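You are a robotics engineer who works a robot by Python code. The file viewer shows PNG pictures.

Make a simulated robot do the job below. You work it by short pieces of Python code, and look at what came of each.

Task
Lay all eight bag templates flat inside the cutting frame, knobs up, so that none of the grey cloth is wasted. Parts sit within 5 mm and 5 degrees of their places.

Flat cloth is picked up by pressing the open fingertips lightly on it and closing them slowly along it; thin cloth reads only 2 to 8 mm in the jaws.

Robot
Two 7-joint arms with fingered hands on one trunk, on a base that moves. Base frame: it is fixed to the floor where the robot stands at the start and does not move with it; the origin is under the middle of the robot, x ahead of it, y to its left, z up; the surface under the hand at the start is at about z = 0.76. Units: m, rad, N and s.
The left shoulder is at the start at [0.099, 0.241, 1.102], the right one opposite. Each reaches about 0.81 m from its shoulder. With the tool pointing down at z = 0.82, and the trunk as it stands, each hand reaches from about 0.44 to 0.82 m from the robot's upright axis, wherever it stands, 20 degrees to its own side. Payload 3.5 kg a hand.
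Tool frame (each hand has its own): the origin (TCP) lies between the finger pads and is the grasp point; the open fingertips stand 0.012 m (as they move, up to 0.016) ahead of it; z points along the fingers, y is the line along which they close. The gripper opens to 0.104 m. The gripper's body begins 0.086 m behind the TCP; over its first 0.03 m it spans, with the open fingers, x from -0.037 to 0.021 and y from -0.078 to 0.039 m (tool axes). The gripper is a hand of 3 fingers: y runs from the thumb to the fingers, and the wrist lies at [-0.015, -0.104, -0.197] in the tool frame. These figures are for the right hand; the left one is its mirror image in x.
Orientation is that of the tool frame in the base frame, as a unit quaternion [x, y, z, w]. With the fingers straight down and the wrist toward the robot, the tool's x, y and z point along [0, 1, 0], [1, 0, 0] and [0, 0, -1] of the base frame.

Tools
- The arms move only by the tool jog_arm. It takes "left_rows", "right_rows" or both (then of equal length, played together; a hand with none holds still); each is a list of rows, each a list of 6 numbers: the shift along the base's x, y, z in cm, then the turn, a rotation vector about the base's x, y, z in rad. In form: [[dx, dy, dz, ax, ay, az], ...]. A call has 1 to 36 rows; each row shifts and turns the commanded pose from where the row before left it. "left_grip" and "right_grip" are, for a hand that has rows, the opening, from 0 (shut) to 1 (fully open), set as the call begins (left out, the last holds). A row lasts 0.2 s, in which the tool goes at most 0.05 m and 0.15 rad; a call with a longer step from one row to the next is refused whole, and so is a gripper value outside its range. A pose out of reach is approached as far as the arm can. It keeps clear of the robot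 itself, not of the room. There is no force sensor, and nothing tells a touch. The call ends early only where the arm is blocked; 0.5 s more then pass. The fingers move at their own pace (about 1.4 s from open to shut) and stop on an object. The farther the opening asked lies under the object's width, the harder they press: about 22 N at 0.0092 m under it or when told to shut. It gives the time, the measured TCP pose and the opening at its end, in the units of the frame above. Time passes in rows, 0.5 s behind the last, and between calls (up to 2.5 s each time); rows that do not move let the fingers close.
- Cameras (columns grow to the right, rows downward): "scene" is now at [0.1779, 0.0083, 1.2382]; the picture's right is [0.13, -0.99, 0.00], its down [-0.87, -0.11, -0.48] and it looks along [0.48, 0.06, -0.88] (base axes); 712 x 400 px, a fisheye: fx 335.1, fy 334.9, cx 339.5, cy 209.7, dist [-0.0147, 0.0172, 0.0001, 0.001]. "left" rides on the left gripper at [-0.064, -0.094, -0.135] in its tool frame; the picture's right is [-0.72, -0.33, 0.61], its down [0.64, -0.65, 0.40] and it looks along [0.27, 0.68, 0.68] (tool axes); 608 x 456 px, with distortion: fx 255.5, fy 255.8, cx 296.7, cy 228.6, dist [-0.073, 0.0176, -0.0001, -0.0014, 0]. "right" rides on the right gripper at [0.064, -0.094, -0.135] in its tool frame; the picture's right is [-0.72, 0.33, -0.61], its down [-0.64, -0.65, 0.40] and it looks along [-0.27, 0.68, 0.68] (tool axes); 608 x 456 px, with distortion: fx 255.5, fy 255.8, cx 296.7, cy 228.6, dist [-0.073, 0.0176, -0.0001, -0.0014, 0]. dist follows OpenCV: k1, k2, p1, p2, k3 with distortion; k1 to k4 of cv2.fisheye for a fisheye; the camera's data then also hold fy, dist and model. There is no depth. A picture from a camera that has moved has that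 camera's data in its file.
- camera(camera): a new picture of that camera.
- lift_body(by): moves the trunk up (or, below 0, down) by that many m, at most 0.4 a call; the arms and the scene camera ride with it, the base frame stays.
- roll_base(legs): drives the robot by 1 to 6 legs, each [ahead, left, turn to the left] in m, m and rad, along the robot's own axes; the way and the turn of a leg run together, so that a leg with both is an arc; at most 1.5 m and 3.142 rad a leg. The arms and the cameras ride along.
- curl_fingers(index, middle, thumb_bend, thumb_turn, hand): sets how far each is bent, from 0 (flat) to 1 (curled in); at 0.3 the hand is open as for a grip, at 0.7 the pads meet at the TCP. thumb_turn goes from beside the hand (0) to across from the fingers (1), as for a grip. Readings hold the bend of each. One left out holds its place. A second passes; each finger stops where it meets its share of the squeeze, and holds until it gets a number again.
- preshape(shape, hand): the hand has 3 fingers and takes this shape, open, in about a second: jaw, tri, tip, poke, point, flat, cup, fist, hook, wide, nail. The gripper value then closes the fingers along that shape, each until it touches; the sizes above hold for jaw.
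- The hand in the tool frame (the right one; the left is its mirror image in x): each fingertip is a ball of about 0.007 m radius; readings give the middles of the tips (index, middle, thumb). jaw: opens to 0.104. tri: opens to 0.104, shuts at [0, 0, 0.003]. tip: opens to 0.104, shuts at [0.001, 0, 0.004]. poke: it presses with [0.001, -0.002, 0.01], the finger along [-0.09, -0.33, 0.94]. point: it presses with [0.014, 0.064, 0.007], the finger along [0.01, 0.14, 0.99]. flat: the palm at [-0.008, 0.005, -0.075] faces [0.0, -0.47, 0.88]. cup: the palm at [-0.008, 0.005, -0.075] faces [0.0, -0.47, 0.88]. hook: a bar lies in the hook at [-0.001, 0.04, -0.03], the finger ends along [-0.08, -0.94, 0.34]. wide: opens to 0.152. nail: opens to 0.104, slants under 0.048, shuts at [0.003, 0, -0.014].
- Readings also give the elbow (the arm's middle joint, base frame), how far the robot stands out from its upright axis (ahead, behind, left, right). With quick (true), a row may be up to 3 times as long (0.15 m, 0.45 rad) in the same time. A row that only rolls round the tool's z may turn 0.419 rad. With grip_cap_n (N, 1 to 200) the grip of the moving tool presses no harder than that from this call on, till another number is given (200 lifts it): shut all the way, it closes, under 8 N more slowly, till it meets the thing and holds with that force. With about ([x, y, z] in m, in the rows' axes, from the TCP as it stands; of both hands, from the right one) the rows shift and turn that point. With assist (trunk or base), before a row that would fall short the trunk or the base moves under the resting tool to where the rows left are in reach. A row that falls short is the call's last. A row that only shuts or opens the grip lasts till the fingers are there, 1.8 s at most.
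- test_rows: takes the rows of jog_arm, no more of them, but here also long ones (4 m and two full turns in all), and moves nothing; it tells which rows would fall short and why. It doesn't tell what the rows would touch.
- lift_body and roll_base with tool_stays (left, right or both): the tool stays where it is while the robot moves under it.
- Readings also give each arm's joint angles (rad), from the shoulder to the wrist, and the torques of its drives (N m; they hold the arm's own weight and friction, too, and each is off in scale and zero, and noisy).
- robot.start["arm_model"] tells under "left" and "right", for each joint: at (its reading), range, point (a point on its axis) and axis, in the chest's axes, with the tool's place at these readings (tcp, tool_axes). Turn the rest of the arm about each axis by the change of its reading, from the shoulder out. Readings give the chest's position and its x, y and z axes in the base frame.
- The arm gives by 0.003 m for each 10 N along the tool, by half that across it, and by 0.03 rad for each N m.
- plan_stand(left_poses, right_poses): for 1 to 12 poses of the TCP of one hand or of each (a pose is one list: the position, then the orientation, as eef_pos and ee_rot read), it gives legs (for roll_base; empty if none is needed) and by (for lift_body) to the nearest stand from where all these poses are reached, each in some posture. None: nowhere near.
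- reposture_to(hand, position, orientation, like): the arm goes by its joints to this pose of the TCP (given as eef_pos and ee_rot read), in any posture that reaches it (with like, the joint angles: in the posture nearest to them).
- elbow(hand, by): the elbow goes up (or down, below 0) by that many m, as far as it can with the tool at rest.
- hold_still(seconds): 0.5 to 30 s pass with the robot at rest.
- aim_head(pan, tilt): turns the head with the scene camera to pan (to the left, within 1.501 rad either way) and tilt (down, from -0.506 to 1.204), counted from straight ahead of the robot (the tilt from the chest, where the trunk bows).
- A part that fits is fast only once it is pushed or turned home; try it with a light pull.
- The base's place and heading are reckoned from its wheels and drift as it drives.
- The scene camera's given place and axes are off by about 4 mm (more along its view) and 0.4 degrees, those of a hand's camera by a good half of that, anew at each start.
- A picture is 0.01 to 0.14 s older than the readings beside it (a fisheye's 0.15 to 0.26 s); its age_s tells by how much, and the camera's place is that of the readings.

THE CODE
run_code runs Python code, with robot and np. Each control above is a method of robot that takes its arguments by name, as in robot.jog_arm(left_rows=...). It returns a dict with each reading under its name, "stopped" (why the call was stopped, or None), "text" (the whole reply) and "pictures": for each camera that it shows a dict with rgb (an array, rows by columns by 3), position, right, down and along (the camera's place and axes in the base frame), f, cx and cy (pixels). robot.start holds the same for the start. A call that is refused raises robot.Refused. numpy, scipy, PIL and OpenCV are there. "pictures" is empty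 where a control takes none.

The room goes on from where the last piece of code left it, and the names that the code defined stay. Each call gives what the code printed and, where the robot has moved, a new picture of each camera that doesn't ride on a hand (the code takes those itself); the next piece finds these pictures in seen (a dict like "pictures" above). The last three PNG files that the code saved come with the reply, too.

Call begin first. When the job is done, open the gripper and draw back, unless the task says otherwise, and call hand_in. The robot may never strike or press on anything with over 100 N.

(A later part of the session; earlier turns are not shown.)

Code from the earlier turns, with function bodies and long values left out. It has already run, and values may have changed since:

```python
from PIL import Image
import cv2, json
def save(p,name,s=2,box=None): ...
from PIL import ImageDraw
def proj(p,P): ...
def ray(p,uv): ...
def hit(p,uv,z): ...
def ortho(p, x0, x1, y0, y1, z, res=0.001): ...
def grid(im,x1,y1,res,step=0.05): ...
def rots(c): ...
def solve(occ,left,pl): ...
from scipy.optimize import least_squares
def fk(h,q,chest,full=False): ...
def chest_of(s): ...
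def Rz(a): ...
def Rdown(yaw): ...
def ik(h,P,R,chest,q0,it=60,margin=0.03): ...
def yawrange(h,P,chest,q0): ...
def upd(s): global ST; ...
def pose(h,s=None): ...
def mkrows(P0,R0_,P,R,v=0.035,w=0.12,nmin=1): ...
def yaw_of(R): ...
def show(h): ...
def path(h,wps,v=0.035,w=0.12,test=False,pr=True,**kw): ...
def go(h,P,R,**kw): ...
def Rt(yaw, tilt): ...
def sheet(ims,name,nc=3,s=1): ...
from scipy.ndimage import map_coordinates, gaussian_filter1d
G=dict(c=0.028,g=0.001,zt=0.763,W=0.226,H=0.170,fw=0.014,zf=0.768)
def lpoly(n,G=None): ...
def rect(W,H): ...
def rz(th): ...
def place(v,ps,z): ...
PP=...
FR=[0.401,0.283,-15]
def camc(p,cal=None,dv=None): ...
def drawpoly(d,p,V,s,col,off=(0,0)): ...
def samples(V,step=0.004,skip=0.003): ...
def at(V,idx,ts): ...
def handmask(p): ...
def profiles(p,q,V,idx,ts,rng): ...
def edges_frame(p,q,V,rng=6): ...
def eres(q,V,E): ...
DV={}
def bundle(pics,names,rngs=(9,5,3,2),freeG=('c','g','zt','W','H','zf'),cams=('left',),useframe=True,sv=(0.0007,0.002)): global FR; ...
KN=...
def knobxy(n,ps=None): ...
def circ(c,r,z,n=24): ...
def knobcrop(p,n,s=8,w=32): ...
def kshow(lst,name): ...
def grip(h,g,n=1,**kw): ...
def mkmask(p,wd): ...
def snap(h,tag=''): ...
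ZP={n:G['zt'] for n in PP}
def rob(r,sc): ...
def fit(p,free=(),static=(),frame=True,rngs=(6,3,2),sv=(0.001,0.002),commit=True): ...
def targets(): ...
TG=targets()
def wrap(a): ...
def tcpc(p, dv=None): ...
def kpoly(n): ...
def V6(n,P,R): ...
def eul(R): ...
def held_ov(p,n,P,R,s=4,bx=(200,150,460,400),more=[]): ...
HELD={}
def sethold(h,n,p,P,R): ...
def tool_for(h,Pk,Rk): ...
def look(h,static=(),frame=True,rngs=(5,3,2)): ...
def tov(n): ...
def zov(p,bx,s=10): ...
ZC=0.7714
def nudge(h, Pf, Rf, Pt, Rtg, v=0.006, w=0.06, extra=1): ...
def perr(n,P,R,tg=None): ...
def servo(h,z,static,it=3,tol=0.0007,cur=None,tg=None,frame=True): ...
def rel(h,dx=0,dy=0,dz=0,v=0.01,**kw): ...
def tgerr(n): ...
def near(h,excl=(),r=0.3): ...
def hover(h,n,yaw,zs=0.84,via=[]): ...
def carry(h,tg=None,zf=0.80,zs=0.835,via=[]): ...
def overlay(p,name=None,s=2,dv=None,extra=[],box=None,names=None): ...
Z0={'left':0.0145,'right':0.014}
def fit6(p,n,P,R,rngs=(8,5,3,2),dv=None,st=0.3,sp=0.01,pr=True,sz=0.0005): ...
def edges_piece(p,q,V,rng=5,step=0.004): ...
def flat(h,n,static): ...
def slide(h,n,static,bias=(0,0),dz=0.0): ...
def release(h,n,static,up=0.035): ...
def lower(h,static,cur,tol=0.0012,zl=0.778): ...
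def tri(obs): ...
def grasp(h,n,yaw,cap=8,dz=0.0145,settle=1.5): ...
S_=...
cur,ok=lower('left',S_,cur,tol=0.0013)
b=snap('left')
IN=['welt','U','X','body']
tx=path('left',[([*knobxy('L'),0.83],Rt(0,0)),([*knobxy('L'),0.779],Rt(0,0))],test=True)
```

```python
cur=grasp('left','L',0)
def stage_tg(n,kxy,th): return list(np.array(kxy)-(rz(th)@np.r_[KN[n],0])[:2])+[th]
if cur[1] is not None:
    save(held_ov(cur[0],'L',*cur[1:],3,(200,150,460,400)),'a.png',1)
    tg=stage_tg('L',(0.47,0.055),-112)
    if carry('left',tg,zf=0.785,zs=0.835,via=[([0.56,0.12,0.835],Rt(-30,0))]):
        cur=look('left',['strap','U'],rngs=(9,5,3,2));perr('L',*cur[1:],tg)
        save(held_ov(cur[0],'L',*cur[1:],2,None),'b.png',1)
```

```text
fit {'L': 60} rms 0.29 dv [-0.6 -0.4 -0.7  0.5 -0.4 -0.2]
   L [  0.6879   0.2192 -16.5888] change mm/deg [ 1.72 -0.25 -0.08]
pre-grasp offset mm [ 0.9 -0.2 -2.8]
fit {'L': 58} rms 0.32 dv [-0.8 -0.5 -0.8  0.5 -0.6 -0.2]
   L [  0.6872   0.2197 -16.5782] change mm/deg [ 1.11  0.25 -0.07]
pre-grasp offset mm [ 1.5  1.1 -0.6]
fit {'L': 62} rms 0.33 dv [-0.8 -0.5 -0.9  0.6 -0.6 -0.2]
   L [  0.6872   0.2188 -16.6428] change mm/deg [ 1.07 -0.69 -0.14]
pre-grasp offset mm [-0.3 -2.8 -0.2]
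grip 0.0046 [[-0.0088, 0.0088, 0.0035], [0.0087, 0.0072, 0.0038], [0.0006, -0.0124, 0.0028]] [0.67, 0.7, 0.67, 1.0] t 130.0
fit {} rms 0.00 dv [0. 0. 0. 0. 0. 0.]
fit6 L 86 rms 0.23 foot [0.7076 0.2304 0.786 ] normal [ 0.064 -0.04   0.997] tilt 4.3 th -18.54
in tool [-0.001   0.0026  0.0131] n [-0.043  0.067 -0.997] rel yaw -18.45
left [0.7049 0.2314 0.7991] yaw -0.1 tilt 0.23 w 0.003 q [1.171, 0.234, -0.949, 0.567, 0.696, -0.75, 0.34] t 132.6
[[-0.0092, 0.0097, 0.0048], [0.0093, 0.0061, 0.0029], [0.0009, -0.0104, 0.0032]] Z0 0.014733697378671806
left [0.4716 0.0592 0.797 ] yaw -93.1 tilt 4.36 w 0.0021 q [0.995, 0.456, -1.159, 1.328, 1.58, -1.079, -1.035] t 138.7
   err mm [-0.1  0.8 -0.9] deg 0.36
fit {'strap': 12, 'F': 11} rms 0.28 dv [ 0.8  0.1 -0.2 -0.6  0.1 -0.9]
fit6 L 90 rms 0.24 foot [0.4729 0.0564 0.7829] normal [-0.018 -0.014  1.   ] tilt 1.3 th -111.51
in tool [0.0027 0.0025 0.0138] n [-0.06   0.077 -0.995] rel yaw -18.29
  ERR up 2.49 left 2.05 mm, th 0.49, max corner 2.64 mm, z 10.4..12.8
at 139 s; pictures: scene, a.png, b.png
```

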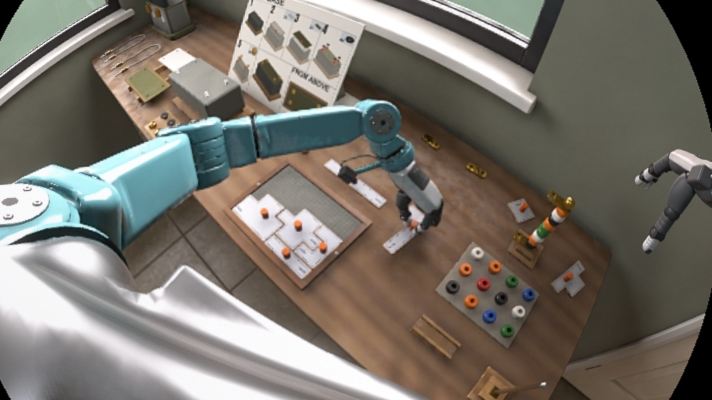

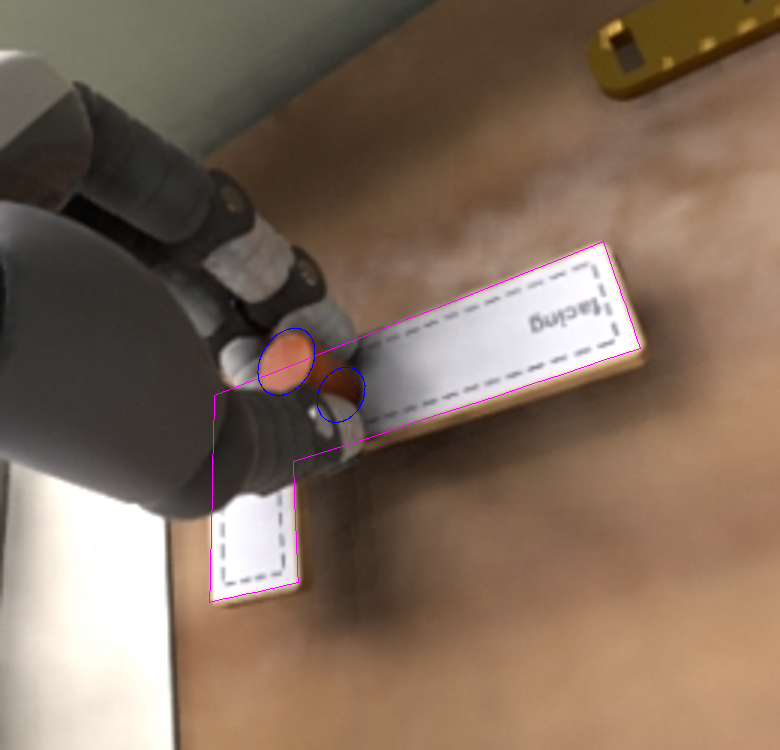

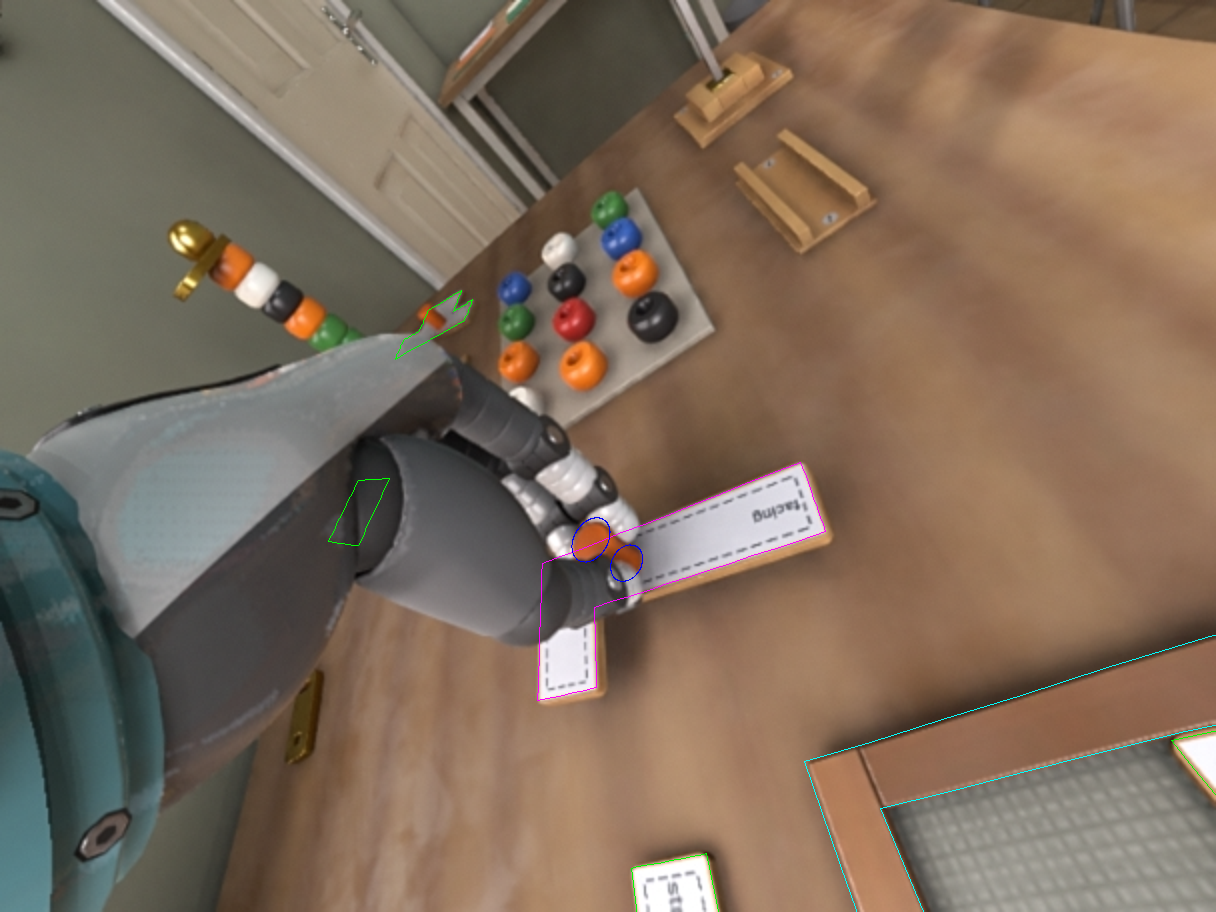

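```python
def setdown(h,cur,tg,static):
    n=HELD[h][0]
    cur=servo(h,G['zt']+0.004,static,it=1,cur=cur,tg=tg)
    nudge(h,cur[1],cur[2],[*knobxy(n,tg),G['zt']-0.0003],rz(tg[2]),v=0.003)
    grip(h,0.15);grip(h,0.38);HELD.pop(h);PP[n]=list(tg);ZP[n]=G['zt']
    rel(h,dz=0.04);p=snap(h);fit(p,[n],static,rngs=(8,5,3,2));return p
p=setdown('left',cur,tg,['strap'])
k=knobxy('L')
tx=path('left',[([*k,0.83],Rt(-30,0)),([*k,0.83],Rt(40,0)),([*k,0.78],Rt(40,0))],test=True);print(tx)
if tx.startswith('every'):
    a=hover('left','L',40,zs=0.83,via=[([*k,0.83],Rt(-30,0))]);overlay(a,'a.png',2,DV[a['id']]);
```

```text
fit {'strap': 10, 'F': 10} rms 0.35 dv [ 1.   0.8 -0.9 -1.1  0.4 -0.6]
fit6 L 90 rms 0.25 foot [0.4698 0.0546 0.7701] normal [0.005 0.019 1.   ] tilt 1.1 th -111.30
in tool [0.0011 0.0033 0.0137] n [-0.052  0.053 -0.997] rel yaw -17.52
  ERR up -0.06 left -0.45 mm, th 0.70, max corner 1.30 mm, z -2.1..-1.0
grip 0.014 [[-0.0093, 0.0144, 0.004], [0.0084, 0.0151, 0.0046], [-0.0002, -0.0164, 0.0028]] [0.63, 0.64, 0.65, 1.0] t 142.1
grip 0.0364 [[-0.0093, 0.026, 0.0045], [0.0095, 0.0267, 0.0036], [0.0, -0.0267, 0.0034]] [0.55, 0.55, 0.56, 1.0] t 143.1
fit {'L': 69, 'strap': 12, 'F': 11} rms 0.35 dv [ 0.7 -0.2 -1.1  0.3  0.4 -0.7]
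   L [ 4.623000e-01  7.500000e-02 -1.155857e+02] change mm/deg [ 0.04  1.75 -3.59]
every row is in reach
left fingertips at the last pose, as now bent (base frame): [[0.495, 0.066, 0.775], [0.484, 0.08, 0.775], [0.449, 0.039, 0.776]]
left [0.4696 0.0541 0.811 ] yaw 39.6 tilt 0.41 w 0.0366 q [0.698, 0.075, -1.028, 1.625, -0.133, -1.922, 1.574] t 149.1
   err mm [ 0.7 -2.2 -0.6] deg 0.59
fit {'L': 71, 'welt': 54, 'U': 68, 'X': 60, 'F': 32} rms 0.30 dv [-0.5 -0.7  0.9  2.2  0.7 -0.5]
   L [ 4.621000e-01  7.720000e-02 -1.156866e+02] change mm/deg [-0.18  2.18 -0.1 ]
at 149 s; pictures: scene, a.png
```

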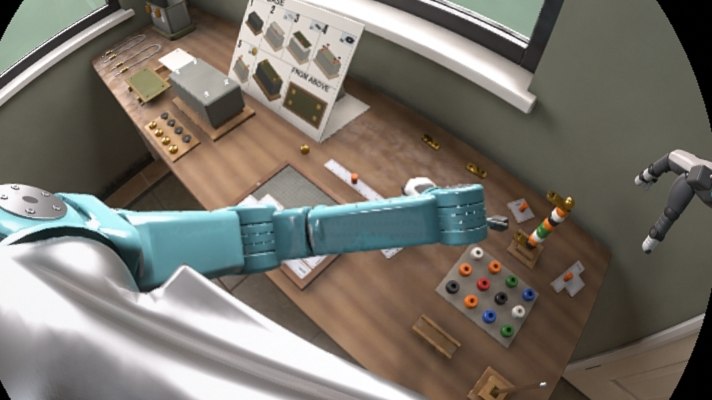

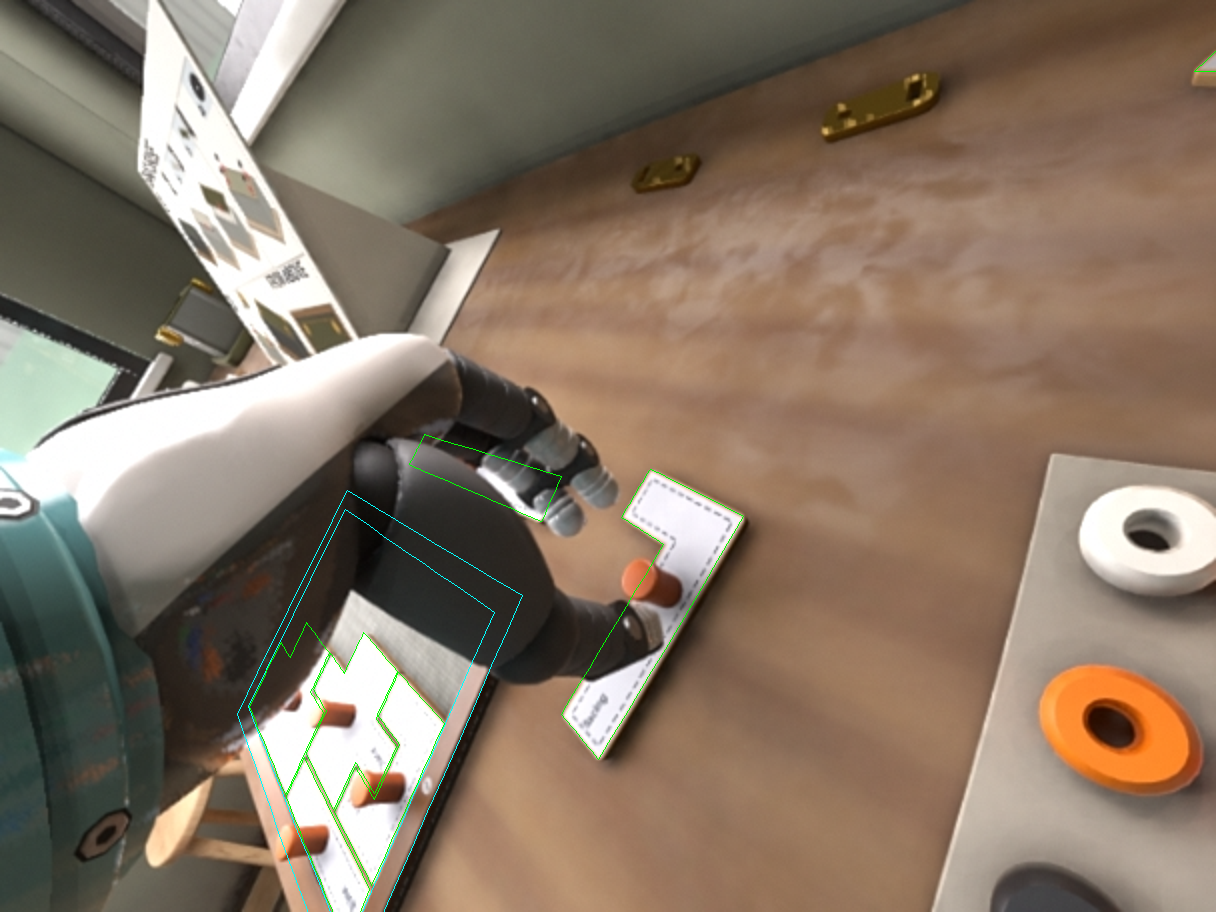

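```python
cur=grasp('left','L',40)
if cur[1] is not None:
    if carry('left',zf=0.80,zs=0.84):
        S_=['strap']+IN
        cur=look('left',S_,rngs=(9,5,3,2));perr('L',*cur[1:])
        cur=servo('left',0.781,S_,it=3,tol=0.0012,cur=cur)
        save(held_ov(cur[0],'L',*cur[1:],4,(200,150,460,400)),'a.png',1)
```

```text
fit {'L': 52, 'welt': 52, 'U': 68, 'X': 42, 'F': 25} rms 0.31 dv [-0.2 -1.1  0.   1.5  0.4  0.4]
   L [ 4.62000e-01  7.74000e-02 -1.15587e+02] change mm/deg [-0.13  0.25  0.1 ]
pre-grasp offset mm [ 0.6 -1.6 -1.3]
fit {'L': 51, 'welt': 52, 'U': 69, 'X': 41, 'F': 26} rms 0.32 dv [-0.2 -0.4  0.9  1.6  1.  -0.2]
   L [ 4.622000e-01  7.700000e-02 -1.156038e+02] change mm/deg [ 0.11 -0.14  0.08]
pre-grasp offset mm [ 1.1 -0.9  0.9]
grip 0.0038 [[-0.0084, 0.0081, 0.0043], [0.0083, 0.0067, 0.0038], [-0.0002, -0.0145, 0.0038]] [0.68, 0.69, 0.67, 1.0] t 152.3
fit {'welt': 57, 'U': 68, 'X': 63, 'F': 25} rms 0.32 dv [-0.9 -1.2  0.5  1.7 -0.8  1.2]
fit6 L 81 rms 0.13 foot [0.4695 0.0597 0.7866] normal [0.039 0.019 0.999] tilt 2.5 th -121.01
in tool [-0.0007  0.0013  0.0146] n [-0.005  0.039 -0.999] rel yaw -160.98
left [0.4668 0.0583 0.8004] yaw 40.0 tilt 0.36 w 0.0032 q [0.674, 0.075, -1.025, 1.609, -0.152, -1.897, 1.581] t 154.8
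[[-0.01, 0.009, 0.0038], [0.01, 0.0077, 0.0038], [0.0003, -0.011, 0.0031]] Z0 0.013613346950693828
left [0.415  0.2088 0.8143] yaw -33.3 tilt 2.36 w 0.0029 q [0.586, 1.07, -1.004, 2.124, 0.62, -0.805, 0.517] t 159.5
   err mm [-1.1  1.4 -0.3] deg 0.42
fit {'strap': 18, 'welt': 39, 'U': 96, 'X': 84, 'body': 5, 'F': 31} rms 0.39 dv [-1.3 -0.6 -0.9  0.9  1.5  0.7]
fit6 L 80 rms 0.14 foot [0.4181 0.2079 0.8016] normal [ 0.01  -0.005  1.   ] tilt 0.6 th 164.36
in tool [0.0011 0.0023 0.0143] n [-0.01   0.05  -0.999] rel yaw -162.23
  ERR up 0.33 left 2.33 mm, th -1.07, max corner 2.58 mm, z 29.6..30.5
fit {'strap': 19, 'welt': 18, 'U': 96, 'X': 78, 'F': 30} rms 0.43 dv [-0.2 -1.  -0.1 -0.   1.3 -1.7]
fit6 L 81 rms 0.10 foot [0.4171 0.2052 0.7797] normal [0.021 0.014 1.   ] tilt 1.5 th 165.89
in tool [0.0013 0.0015 0.0141] n [ 0.015  0.064 -0.998] rel yaw -161.72
  ERR up 0.02 left -0.58 mm, th 0.46, max corner 0.70 mm, z 6.8..9.3
at 161 s; pictures: scene, a.png
```

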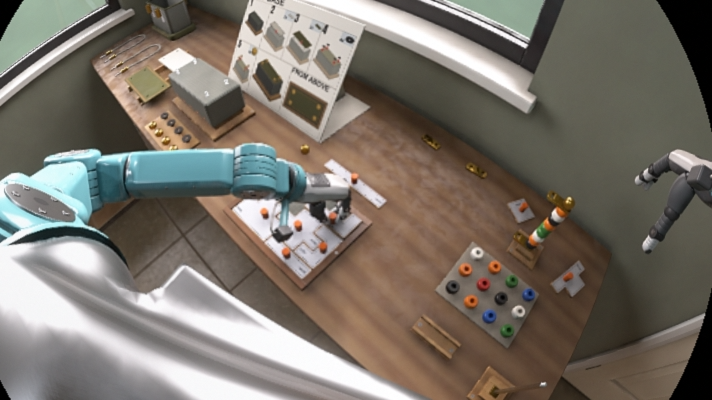

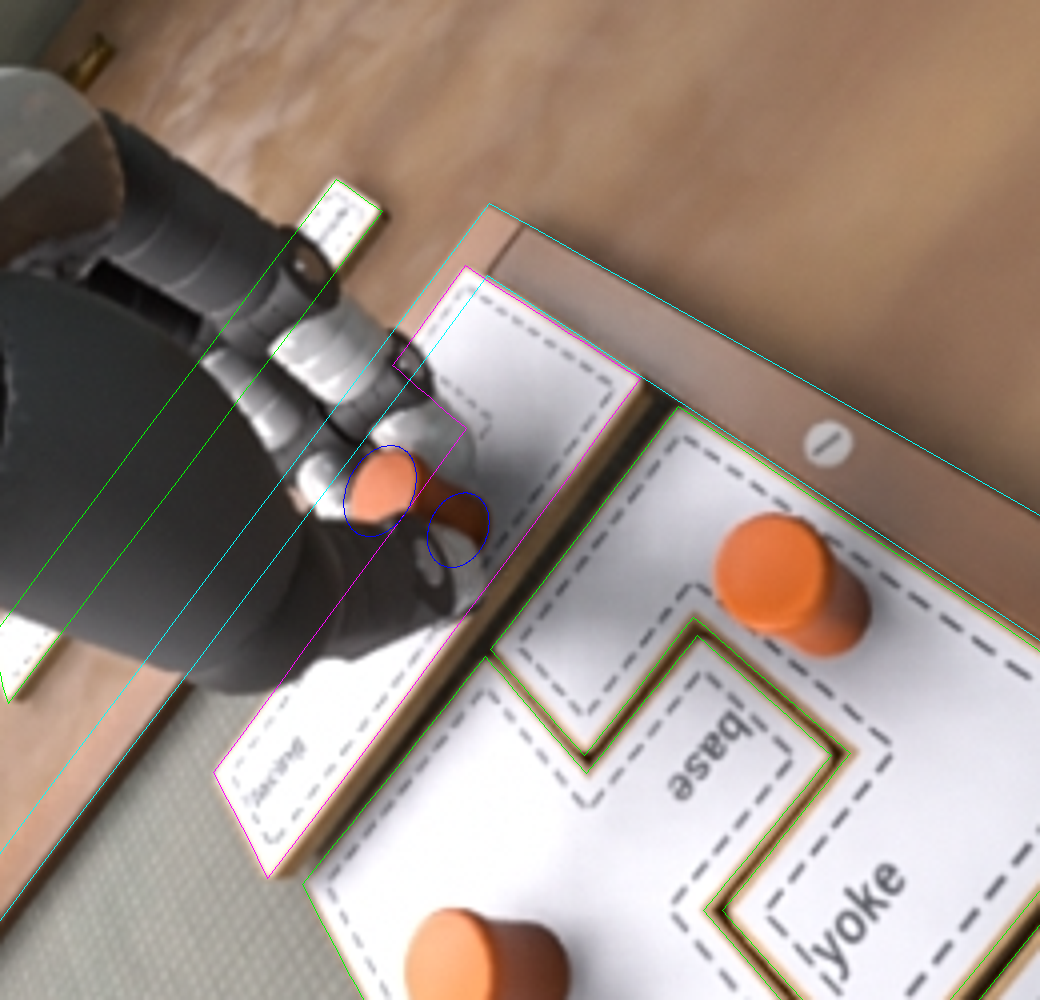

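```python
cur,ok=lower('left',S_,cur,tol=0.0013,zl=0.7785)
overlay(cur[0],'a.png',4,DV[cur[0]['id']],box=(200,150,460,400),names=[]);
```

```text
fit {'strap': 20, 'welt': 18, 'U': 96, 'X': 78, 'F': 32} rms 0.43 dv [ 0.5 -0.6 -0.3  0.5  2.4 -1. ]
fit6 L 82 rms 0.12 foot [0.4172 0.2049 0.7794] normal [-0.002 -0.005  1.   ] tilt 0.3 th 165.58
in tool [0.0019 0.0022 0.014 ] n [ 0.008  0.063 -0.998] rel yaw -161.50
  ERR up 0.27 left -0.86 mm, th 0.14, max corner 0.89 mm, z 7.8..8.4
  ERR up 0.27 left -0.86 mm, th 0.14, max corner 0.89 mm, z 7.8..8.4
fit {'strap': 20, 'welt': 18, 'U': 94, 'X': 70, 'F': 34} rms 0.45 dv [-0.6 -0.5  0.5 -0.1  2.2 -0.9]
fit6 L 80 rms 0.16 foot [0.4173 0.2057 0.7714] normal [-0.008 -0.005  1.   ] tilt 0.6 th 166.62
in tool [-0.0008  0.002   0.0138] n [ 0.005  0.057 -0.998] rel yaw -160.48
  ERR up 0.14 left -0.00 mm, th 1.19, max corner 1.29 mm, z -0.4..0.5
left [0.4147 0.2082 0.785 ] yaw -32.9 tilt 3.73 w 0.0026 q [0.511, 1.026, -1.007, 2.068, 0.485, -0.745, 0.548] t 162.4
fit {'L': 55, 'strap': 20, 'welt': 18, 'U': 94, 'X': 70, 'F': 34} rms 0.42 dv [-0.5 -0.4  0.5 -0.2  2.2 -0.8]
   L [  0.4341   0.2162 166.3599] change mm/deg [-0.18  0.39  0.93]
  ERR up -0.04 left 0.11 mm, th 0.93, max corner 1.16 mm, z 0.0..0.0
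at 162 s; pictures: scene, a.png
```

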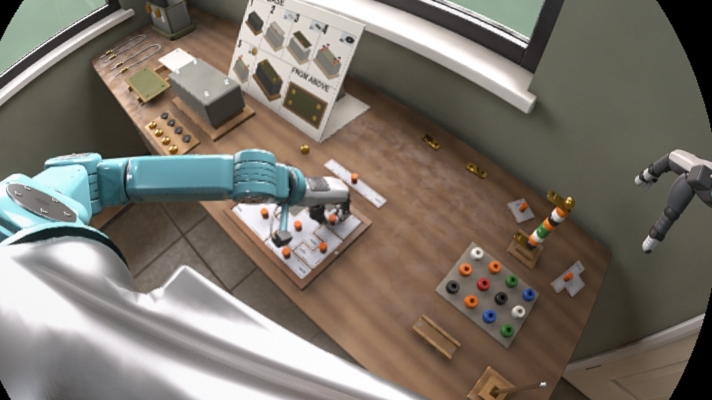

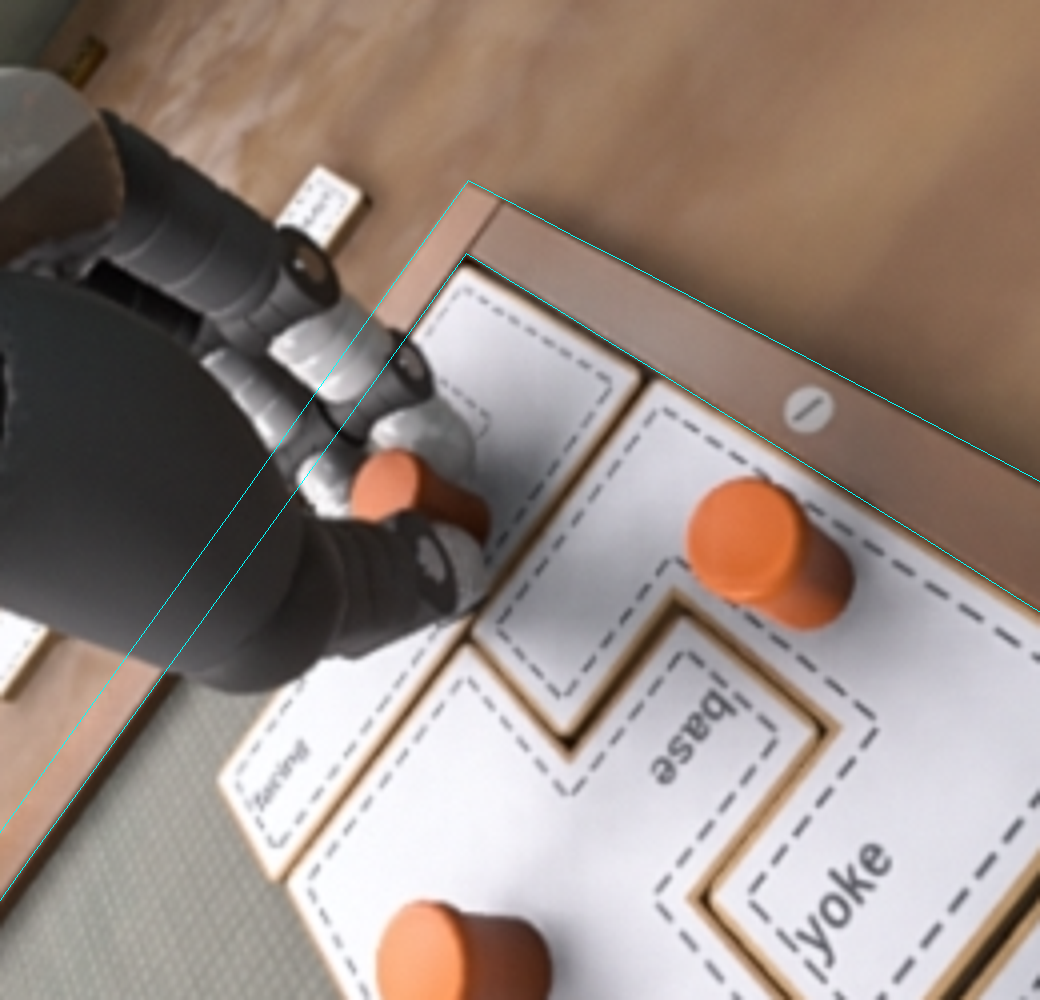

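```python
d=rz(FR[2])@np.array([-0.0003,-0.0007,-0.0003]);rel('left',*d)
a=release('left','L',S_);IN.append('L')
a=hover('left','strap',-40,zs=0.83);overlay(a,'a.png',2,DV[a['id']]);
```

```text
grip 0.0157 [[-0.009, 0.0153, 0.0052], [0.0091, 0.0152, 0.0041], [0.0004, -0.0159, 0.0028]] [0.63, 0.64, 0.64, 1.0] t 164.2
grip 0.03 [[-0.0089, 0.0238, 0.0037], [0.0092, 0.0234, 0.004], [0.0, -0.0234, 0.0025]] [0.58, 0.58, 0.58, 1.0] t 165.0
fit {'L': 71, 'strap': 18, 'welt': 43, 'U': 96, 'X': 80, 'body': 5, 'F': 39} rms 0.38 dv [-1.1 -0.2 -0.5 -0.2  1.5 -0.4]
   L [  0.433    0.2153 165.4984] change mm/deg [-1.12 -0.89 -0.86]
  ERR up -1.11 left -0.82 mm, th 0.06, max corner 1.19 mm, z 0.0..0.0
grip 0.0375 [[-0.0087, 0.0262, 0.004], [0.0082, 0.0277, 0.0045], [-0.0003, -0.027, 0.0035]] [0.55, 0.55, 0.56, 1.0] t 166.8
left [0.5312 0.217  0.8131] yaw -40.1 tilt 0.51 w 0.0377 q [0.909, 0.84, -1.075, 1.607, 1.105, -0.812, -0.049] t 168.5
   err mm [-1.  -0.7  1.5] deg 0.52
fit {'strap': 93, 'L': 95, 'U': 11, 'X': 5, 'F': 34} rms 0.44 dv [-0.5  0.7 -0.  -0.3 -0.5 -0.5]
   strap [  0.5331   0.2179 -15.2648] change mm/deg [0.96 0.22 0.18]
at 168 s; pictures: scene, a.png
```

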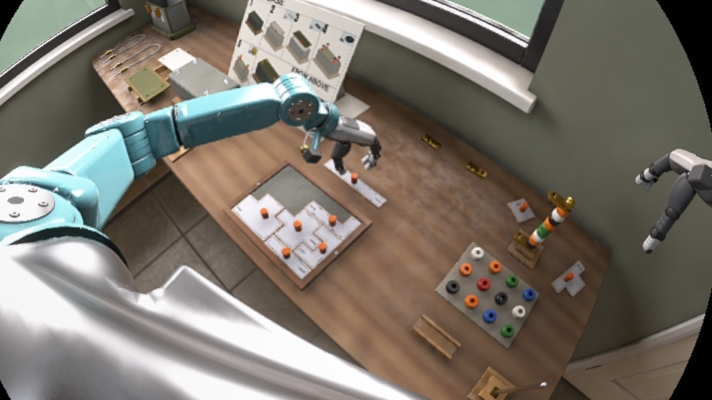

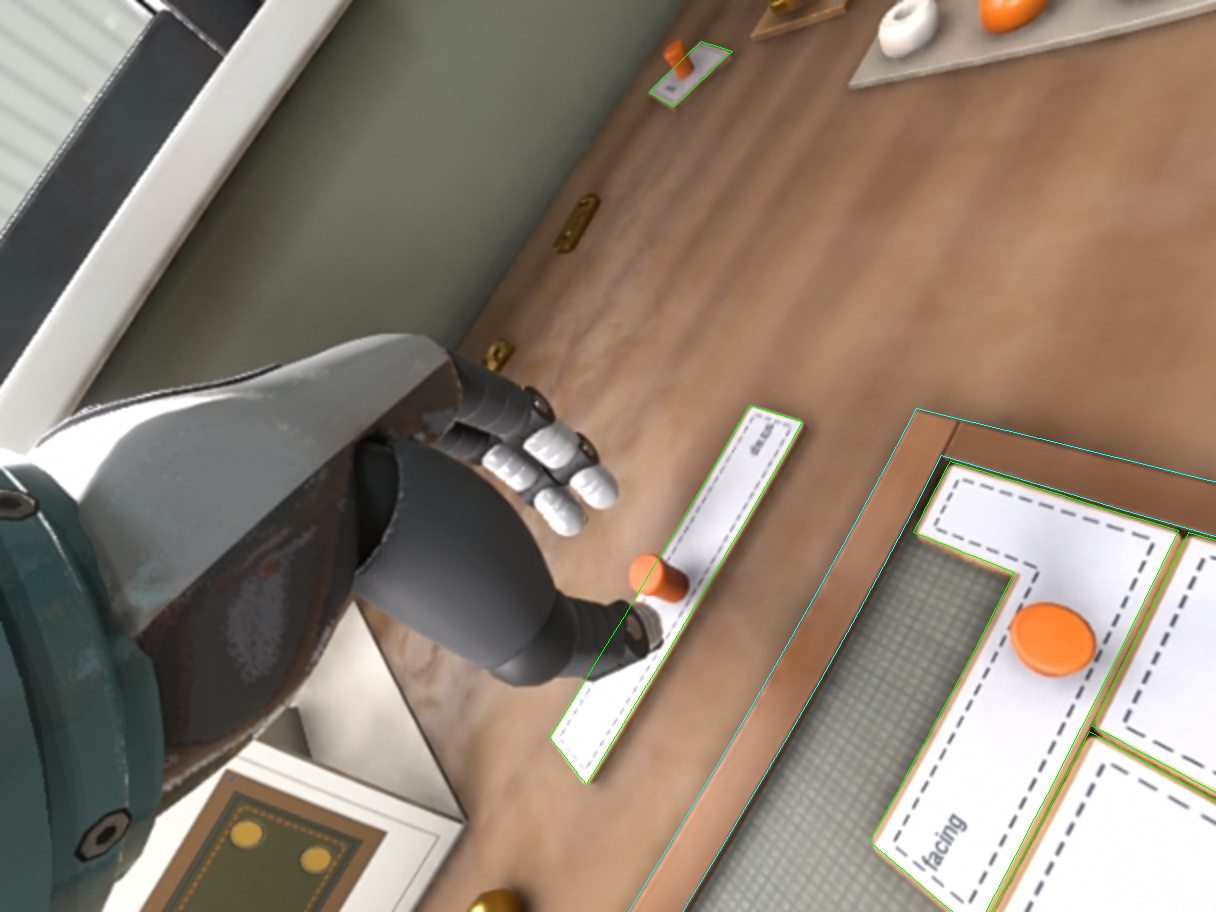

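```python
cur=grasp('left','strap',-40)
if cur[1] is not None:
    if carry('left',zf=0.80,zs=0.825):
        S_=list(IN)
        cur=look('left',S_,rngs=(9,5,3,2));perr('strap',*cur[1:])
        cur=servo('left',0.782,S_,it=3,tol=0.0013,cur=cur)
        save(held_ov(cur[0],'strap',*cur[1:],4,(200,150,460,420)),'a.png',1)
```

```text
fit {'strap': 86, 'L': 57, 'F': 32} rms 0.38 dv [-0.5  0.8  0.6  0.6 -0.8  0.7]
   strap [  0.533    0.2175 -15.2748] change mm/deg [-0.15 -0.45 -0.01]
pre-grasp offset mm [-0.7 -1.  -0.2]
grip 0.0049 [[-0.0086, 0.0088, 0.0041], [0.008, 0.0058, 0.0039], [-0.0002, -0.0136, 0.0033]] [0.67, 0.7, 0.66, 1.0] t 171.3
fit {'L': 65, 'U': 14, 'X': 14, 'F': 8} rms 0.46 dv [ 0.2 -0.1 -0.6  1.1  1.3  0.9]
fit6 strap 134 rms 0.18 foot [0.5371 0.2168 0.7863] normal [ 0.024 -0.057  0.998] tilt 3.5 th -18.40
in tool [0.0024 0.0027 0.0144] n [-0.027  0.057 -0.998] rel yaw 21.75
left [0.5341 0.2171 0.8005] yaw -40.0 tilt 0.16 w 0.0037 q [0.892, 0.819, -1.075, 1.571, 1.091, -0.787, -0.068] t 173.8
[[-0.0086, 0.0088, 0.0041], [0.0089, 0.0062, 0.003], [0.0008, -0.0118, 0.0027]] Z0 0.01468343508838521
left [0.4584 0.2665 0.8163] yaw -36.3 tilt 3.21 w 0.0044 q [0.71, 1.145, -1.042, 1.895, 1.045, -0.621, 0.105] t 175.8
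   err mm [ 0.5 -0.5  2. ] deg 0.46
fit {'U': 78, 'X': 104, 'body': 38, 'L': 88, 'F': 26} rms 0.48 dv [-0.6 -0.  -0.1  2.2  1.1  1.4]
fit6 strap 127 rms 0.23 foot [0.4599 0.267  0.8015] normal [ 0.028 -0.026  0.999] tilt 2.2 th -16.22
in tool [ 0.0016 -0.0003  0.0152] n [-0.03   0.088 -0.996] rel yaw 20.42
  ERR up -2.12 left 0.01 mm, th -1.65, max corner 4.57 mm, z 28.3..31.9
fit {'welt': 16, 'U': 67, 'X': 87, 'body': 33, 'L': 87, 'F': 29} rms 0.51 dv [ 0.   0.4 -0.2  0.2 -0.4 -1.6]
fit6 strap 123 rms 0.13 foot [0.4625 0.267  0.7807] normal [-0.008 -0.011  1.   ] tilt 0.8 th -13.99
in tool [-0.0001  0.0018  0.0147] n [-0.039  0.096 -0.995] rel yaw 20.83
  ERR up 0.50 left 0.66 mm, th 0.58, max corner 1.34 mm, z 8.2..10.4
fit {'U': 67, 'X': 100, 'body': 34, 'L': 85, 'F': 29} rms 0.51 dv [-0.4  0.6 -1.3  2.   1.5  1.1]
fit6 strap 127 rms 0.19 foot [0.4614 0.2669 0.7827] normal [0.02  0.016 1.   ] tilt 1.4 th -17.15
in tool [0.0018 0.002  0.0148] n [-0.017  0.094 -0.995] rel yaw 18.37
  ERR up -0.65 left 0.33 mm, th -2.58, max corner 4.37 mm, z 9.4..13.2
fit {'U': 59, 'X': 101, 'body': 31, 'L': 88, 'F': 29} rms 0.50 dv [-1.4 -0.8  0.   2.6  0.6  1.2]
fit6 strap 127 rms 0.25 foot [0.4609 0.2673 0.7825] normal [0.016 0.018 1.   ] tilt 1.4 th -15.83
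in tool [ 0.0001 -0.0004  0.015 ] n [ 0.003  0.105 -0.994] rel yaw 17.14
  ERR up -1.13 left 0.52 mm, th -1.26, max corner 2.95 mm, z 9.2..13.0
at 178 s; pictures: scene, a.png
```

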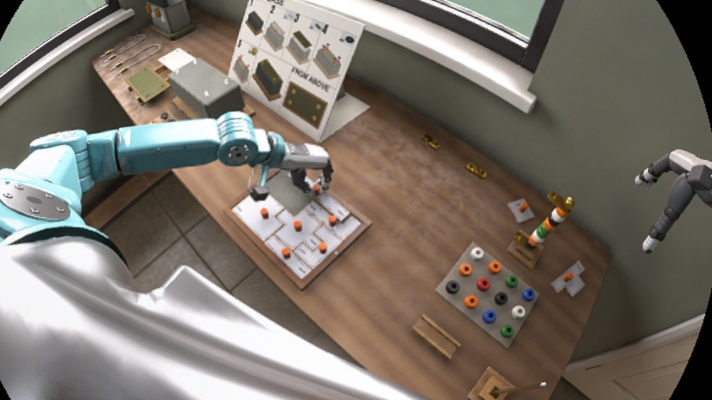

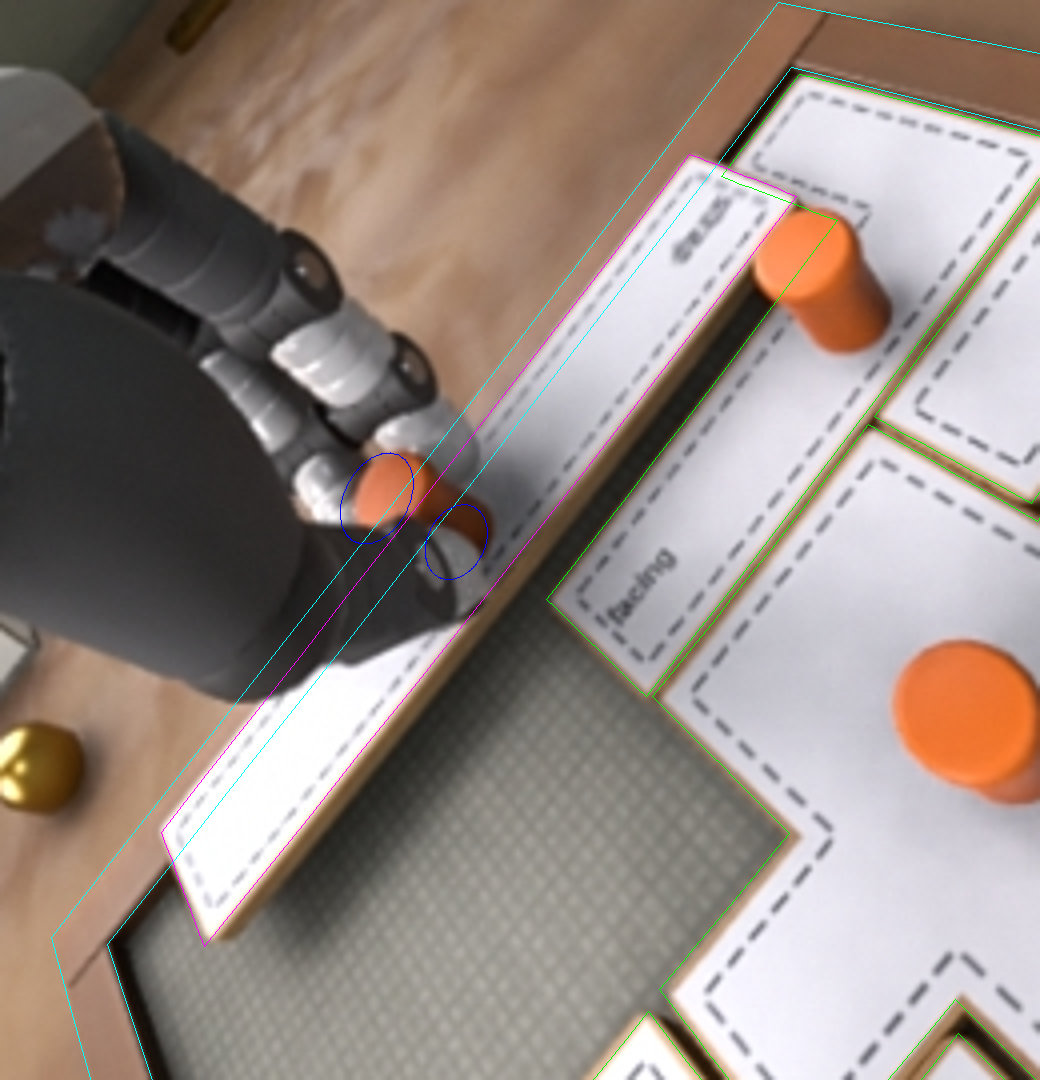

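```python
def knob_edges(p,q,P,R,rng=5):
    kc=lambda r,z,n=48:circ([0,0],r,z,n)
    L=np.r_[kc(0.0077,0.0213),kc(0.007,0.0003),kc(0.007,0.005),kc(0.007,0.010)]
    uv=proj(q,L@R.T+P);hull=cv2.convexHull(uv.astype(np.float32),returnPoints=False)[:,0];ctr=uv.mean(0);out=[]
    im=p['rgb'].astype(np.float32);s=np.arange(-rng-2,rng+2.01,0.25)
    for i in hull:
        b=(i//48)*48;t=uv[b+(i-b+1)%48]-uv[b+(i-b-1)%48];n=np.array([t[1],-t[0]]);n/=np.linalg.norm(n)
        if n@(uv[i]-ctr)<0:n=-n
        if n[1]>0.25: continue
        c=(uv[i]+n*s[:,None]).astype(np.float32);pr=cv2.remap(im,c[None,:,0],c[None,:,1],cv2.INTER_CUBIC)[0]
        o=pr[:,0]-pr[:,2];g=-gaussian_filter1d(o,2,order=1);j=8+np.argmax(g[8:-8])
        if o[j-6]>45 and o[j+6]<0.5*o[j-6]: out.append((*L[i],*(uv[i]+n*s[j]),*n))
    return np.array(out).reshape(-1,7)
def fit6(p,n,P,R,rngs=(8,5,3,2),dv=None,st=0.3,sp=0.01,pr=True,sz=0.0005,kw=1.0):
    q=camc(p,dv=DV.get(p['id']) if dv is None else dv);P=np.array(P,float);Pi=P.copy();Ri=R.copy();x=np.zeros(6);tp,tR=tcpc(p)
    for rng in rngs:
        E=edges_piece(p,q,V6(n,P,R),rng,0.002);K=knob_edges(p,q,P,R,max(rng,4))
        def f(x):
            P_=Pi+x[:3];R_=cv2.Rodrigues(x[3:])[0]@Ri
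            rk=((proj(q,K[:,:3]@R_.T+P_)-K[:,3:5])*K[:,5:7]).sum(1) if len(K) else np.zeros(0)
            return np.r_[rob(eres(q,V6(n,P_,R_),E),0.5 if rng<4 else 1.5),kw*rob(rk,1.0),x[:3]/sp,x[3:]/st,((P_-tp)@tR[:,2]-Z0[p['cam']])/sz]
        sol=least_squares(f,x,x_scale='jac');x=sol.x;P=Pi+x[:3];R=cv2.Rodrigues(x[3:])[0]@Ri
    if pr: print('fit6',n,len(E),len(K),'rms %.2f'%np.sqrt(np.mean(sol.fun**2)),'foot',np.round(P,4),'normal',np.round(R[:,2],3),'tilt %.1f'%np.degrees(np.arccos(R[2,2])),'th %.2f'%np.degrees(np.arctan2(R[1,0],R[0,0])))
    return P,R
p=snap('left');fit(p,['X','L','U'],[],commit=False)
P,R=fit6(p,'strap',cur[1],cur[2],rngs=(4,3,2),sz=0.002);sethold('left','strap',p,P,R);perr('strap',P,R)
save(held_ov(p,'strap',P,R,4,(200,150,460,420)),'a.png',1)
q=camc(p,dv=DV[p['id']]);im=Image.fromarray(p['rgb']).resize((608*3,456*3),Image.BICUBIC);d=ImageDraw.Draw(im)
for E,col in [(edges_frame(p,q,place(rect(G['W'],G['H']),FR,G['zf']),3),'blue'),(edges_piece(p,q,V6('strap',P,R),2,0.002),'red')]+[(edges_piece(p,q,place(lpoly(n),PP[n],ZC),3),'green') for n in IN]:
    for e in E: u,v=(e[2:4]+0.5)*3;d.ellipse([u-2,v-2,u+2,v+2],fill=col)
im.crop((500,300,1824,1368)).save('b.png')
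```

```text
fit {'X': 100, 'L': 88, 'U': 67, 'F': 30} rms 0.44 dv [-1.1 -0.1 -1.1  0.9 -0.4 -0.1]
   X [ 0.372   0.2603 75.1155] change mm/deg [-1.04  0.83  0.4 ]
   L [  0.4321   0.2161 165.6474] change mm/deg [-0.83  0.79  0.15]
   U [ 0.3569  0.2059 75.7446] change mm/deg [-1.77  0.27  0.5 ]
fit6 strap 126 21 rms 0.21 foot [0.461  0.2669 0.781 ] normal [-0.016 -0.002  1.   ] tilt 0.9 th -14.49
in tool [-0.0004  0.0012  0.0167] n [-0.031  0.089 -0.996] rel yaw 18.28
  ERR up -0.98 left 0.16 mm, th 0.08, max corner 1.10 mm, z 8.9..10.3
at 178 s; pictures: a.png, b.png
```

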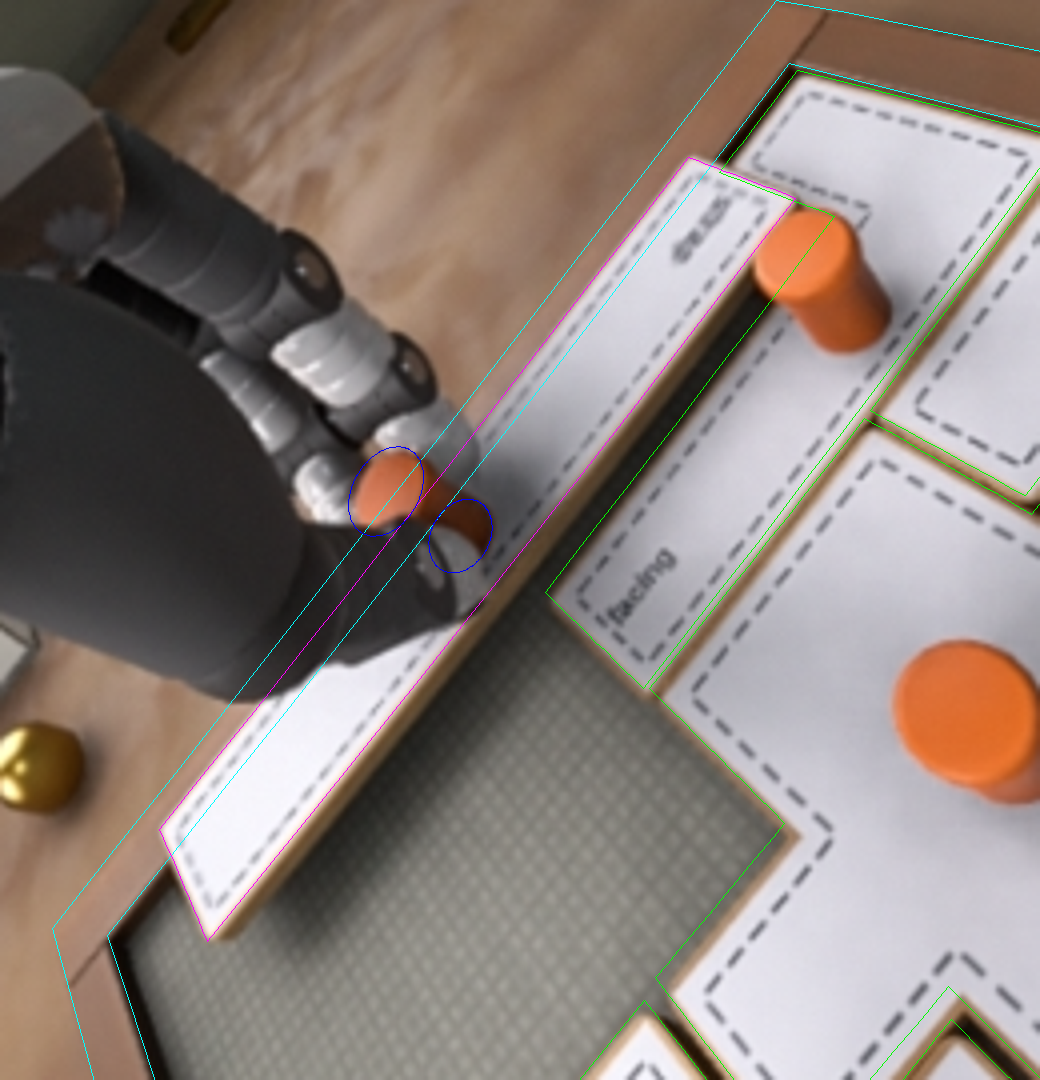

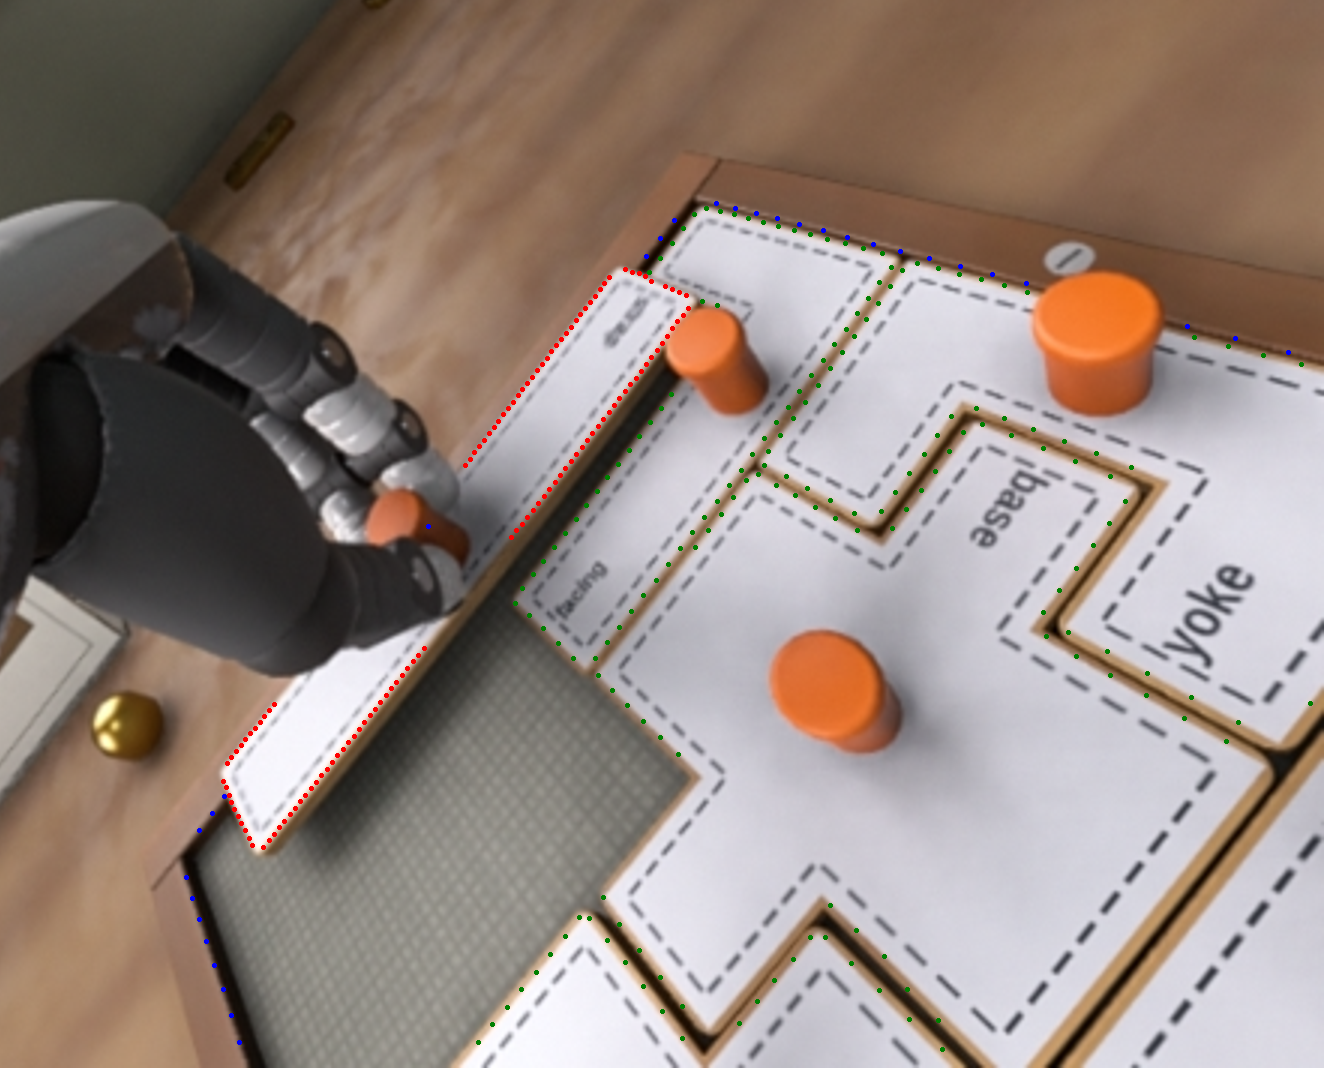

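```python
def fortho(p,z=None,res=0.0002,box=(-0.1,0.1,-0.13,0.13)):
    z=ZC if z is None else z;q=camc(p,dv=DV.get(p['id']))
    xs=np.arange(box[1],box[0],-res);ys=np.arange(box[3],box[2],-res);X,Y=np.meshgrid(xs,ys,indexing='ij')
    W=place(np.stack([X,Y,0*X],-1),FR,z);uv=np.nan_to_num(proj(q,W),nan=-10).astype(np.float32)
    return cv2.remap(p['rgb'],uv[...,0],uv[...,1],cv2.INTER_CUBIC)
def fgrid(im,res,box):
    im=Image.fromarray(im);d=ImageDraw.Draw(im,'RGBA')
    for i in range(-4,5):
        c=(box[3]-i*0.028)/res;d.line([(c,0),(c,im.height)],fill=(0,0,255,120))
    for i in range(-3,4):
        r=(box[1]-i*0.028)/res;d.line([(0,r),(im.width,r)],fill=(0,0,255,120))
    return im
bx=(-0.07,0.09,-0.125,0.05)
fgrid(fortho(p,None,0.000125,bx),0.000125,bx).save('a.png')
# fit the white inset
def fitg(p,names):
    q=camc(p,dv=DV.get(p['id']));out=[]
    for n in names:
        ps=np.array(PP[n]);g=G['g']
        for rng in (4,3,2):
            E=edges_piece(p,q,place(lpoly(n,dict(G,g=g)),ps,ZP[n]),rng,0.002)
            if len(E)<30:break
            s=least_squares(lambda x:rob(eres(q,place(lpoly(n,dict(G,g=x[3])),x[:3],ZP[n]),E),0.5),np.r_[ps,g],x_scale='jac');ps=s.x[:3];g=s.x[3]
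        else: print(n,len(E),np.round((ps-TG[n])*[1e3,1e3,1],2),'g %.2f'%(g*1e3),'rms %.2f'%np.sqrt(np.mean(s.fun**2)))
fitg(p,['X','L','U']);fitg(b,['X','U','welt','body'])
```

```text
X 153 [-2.12 -0.46 -0.21] g 1.53 rms 0.25
L 131 [-2.45  0.21  0.21] g 1.38 rms 0.20
U 100 [-1.9  -0.17  0.1 ] g 1.52 rms 0.26
X 151 [-0.51 -1.03 -0.74] g 1.14 rms 0.16
U 133 [-0.82 -0.68 -0.21] g 1.24 rms 0.14
welt 124 [-0.73 -0.57 -0.03] g 1.15 rms 0.10
body 156 [-0.61 -0.47  0.49] g 0.96 rms 0.12
at 178 s; pictures: a.png
```

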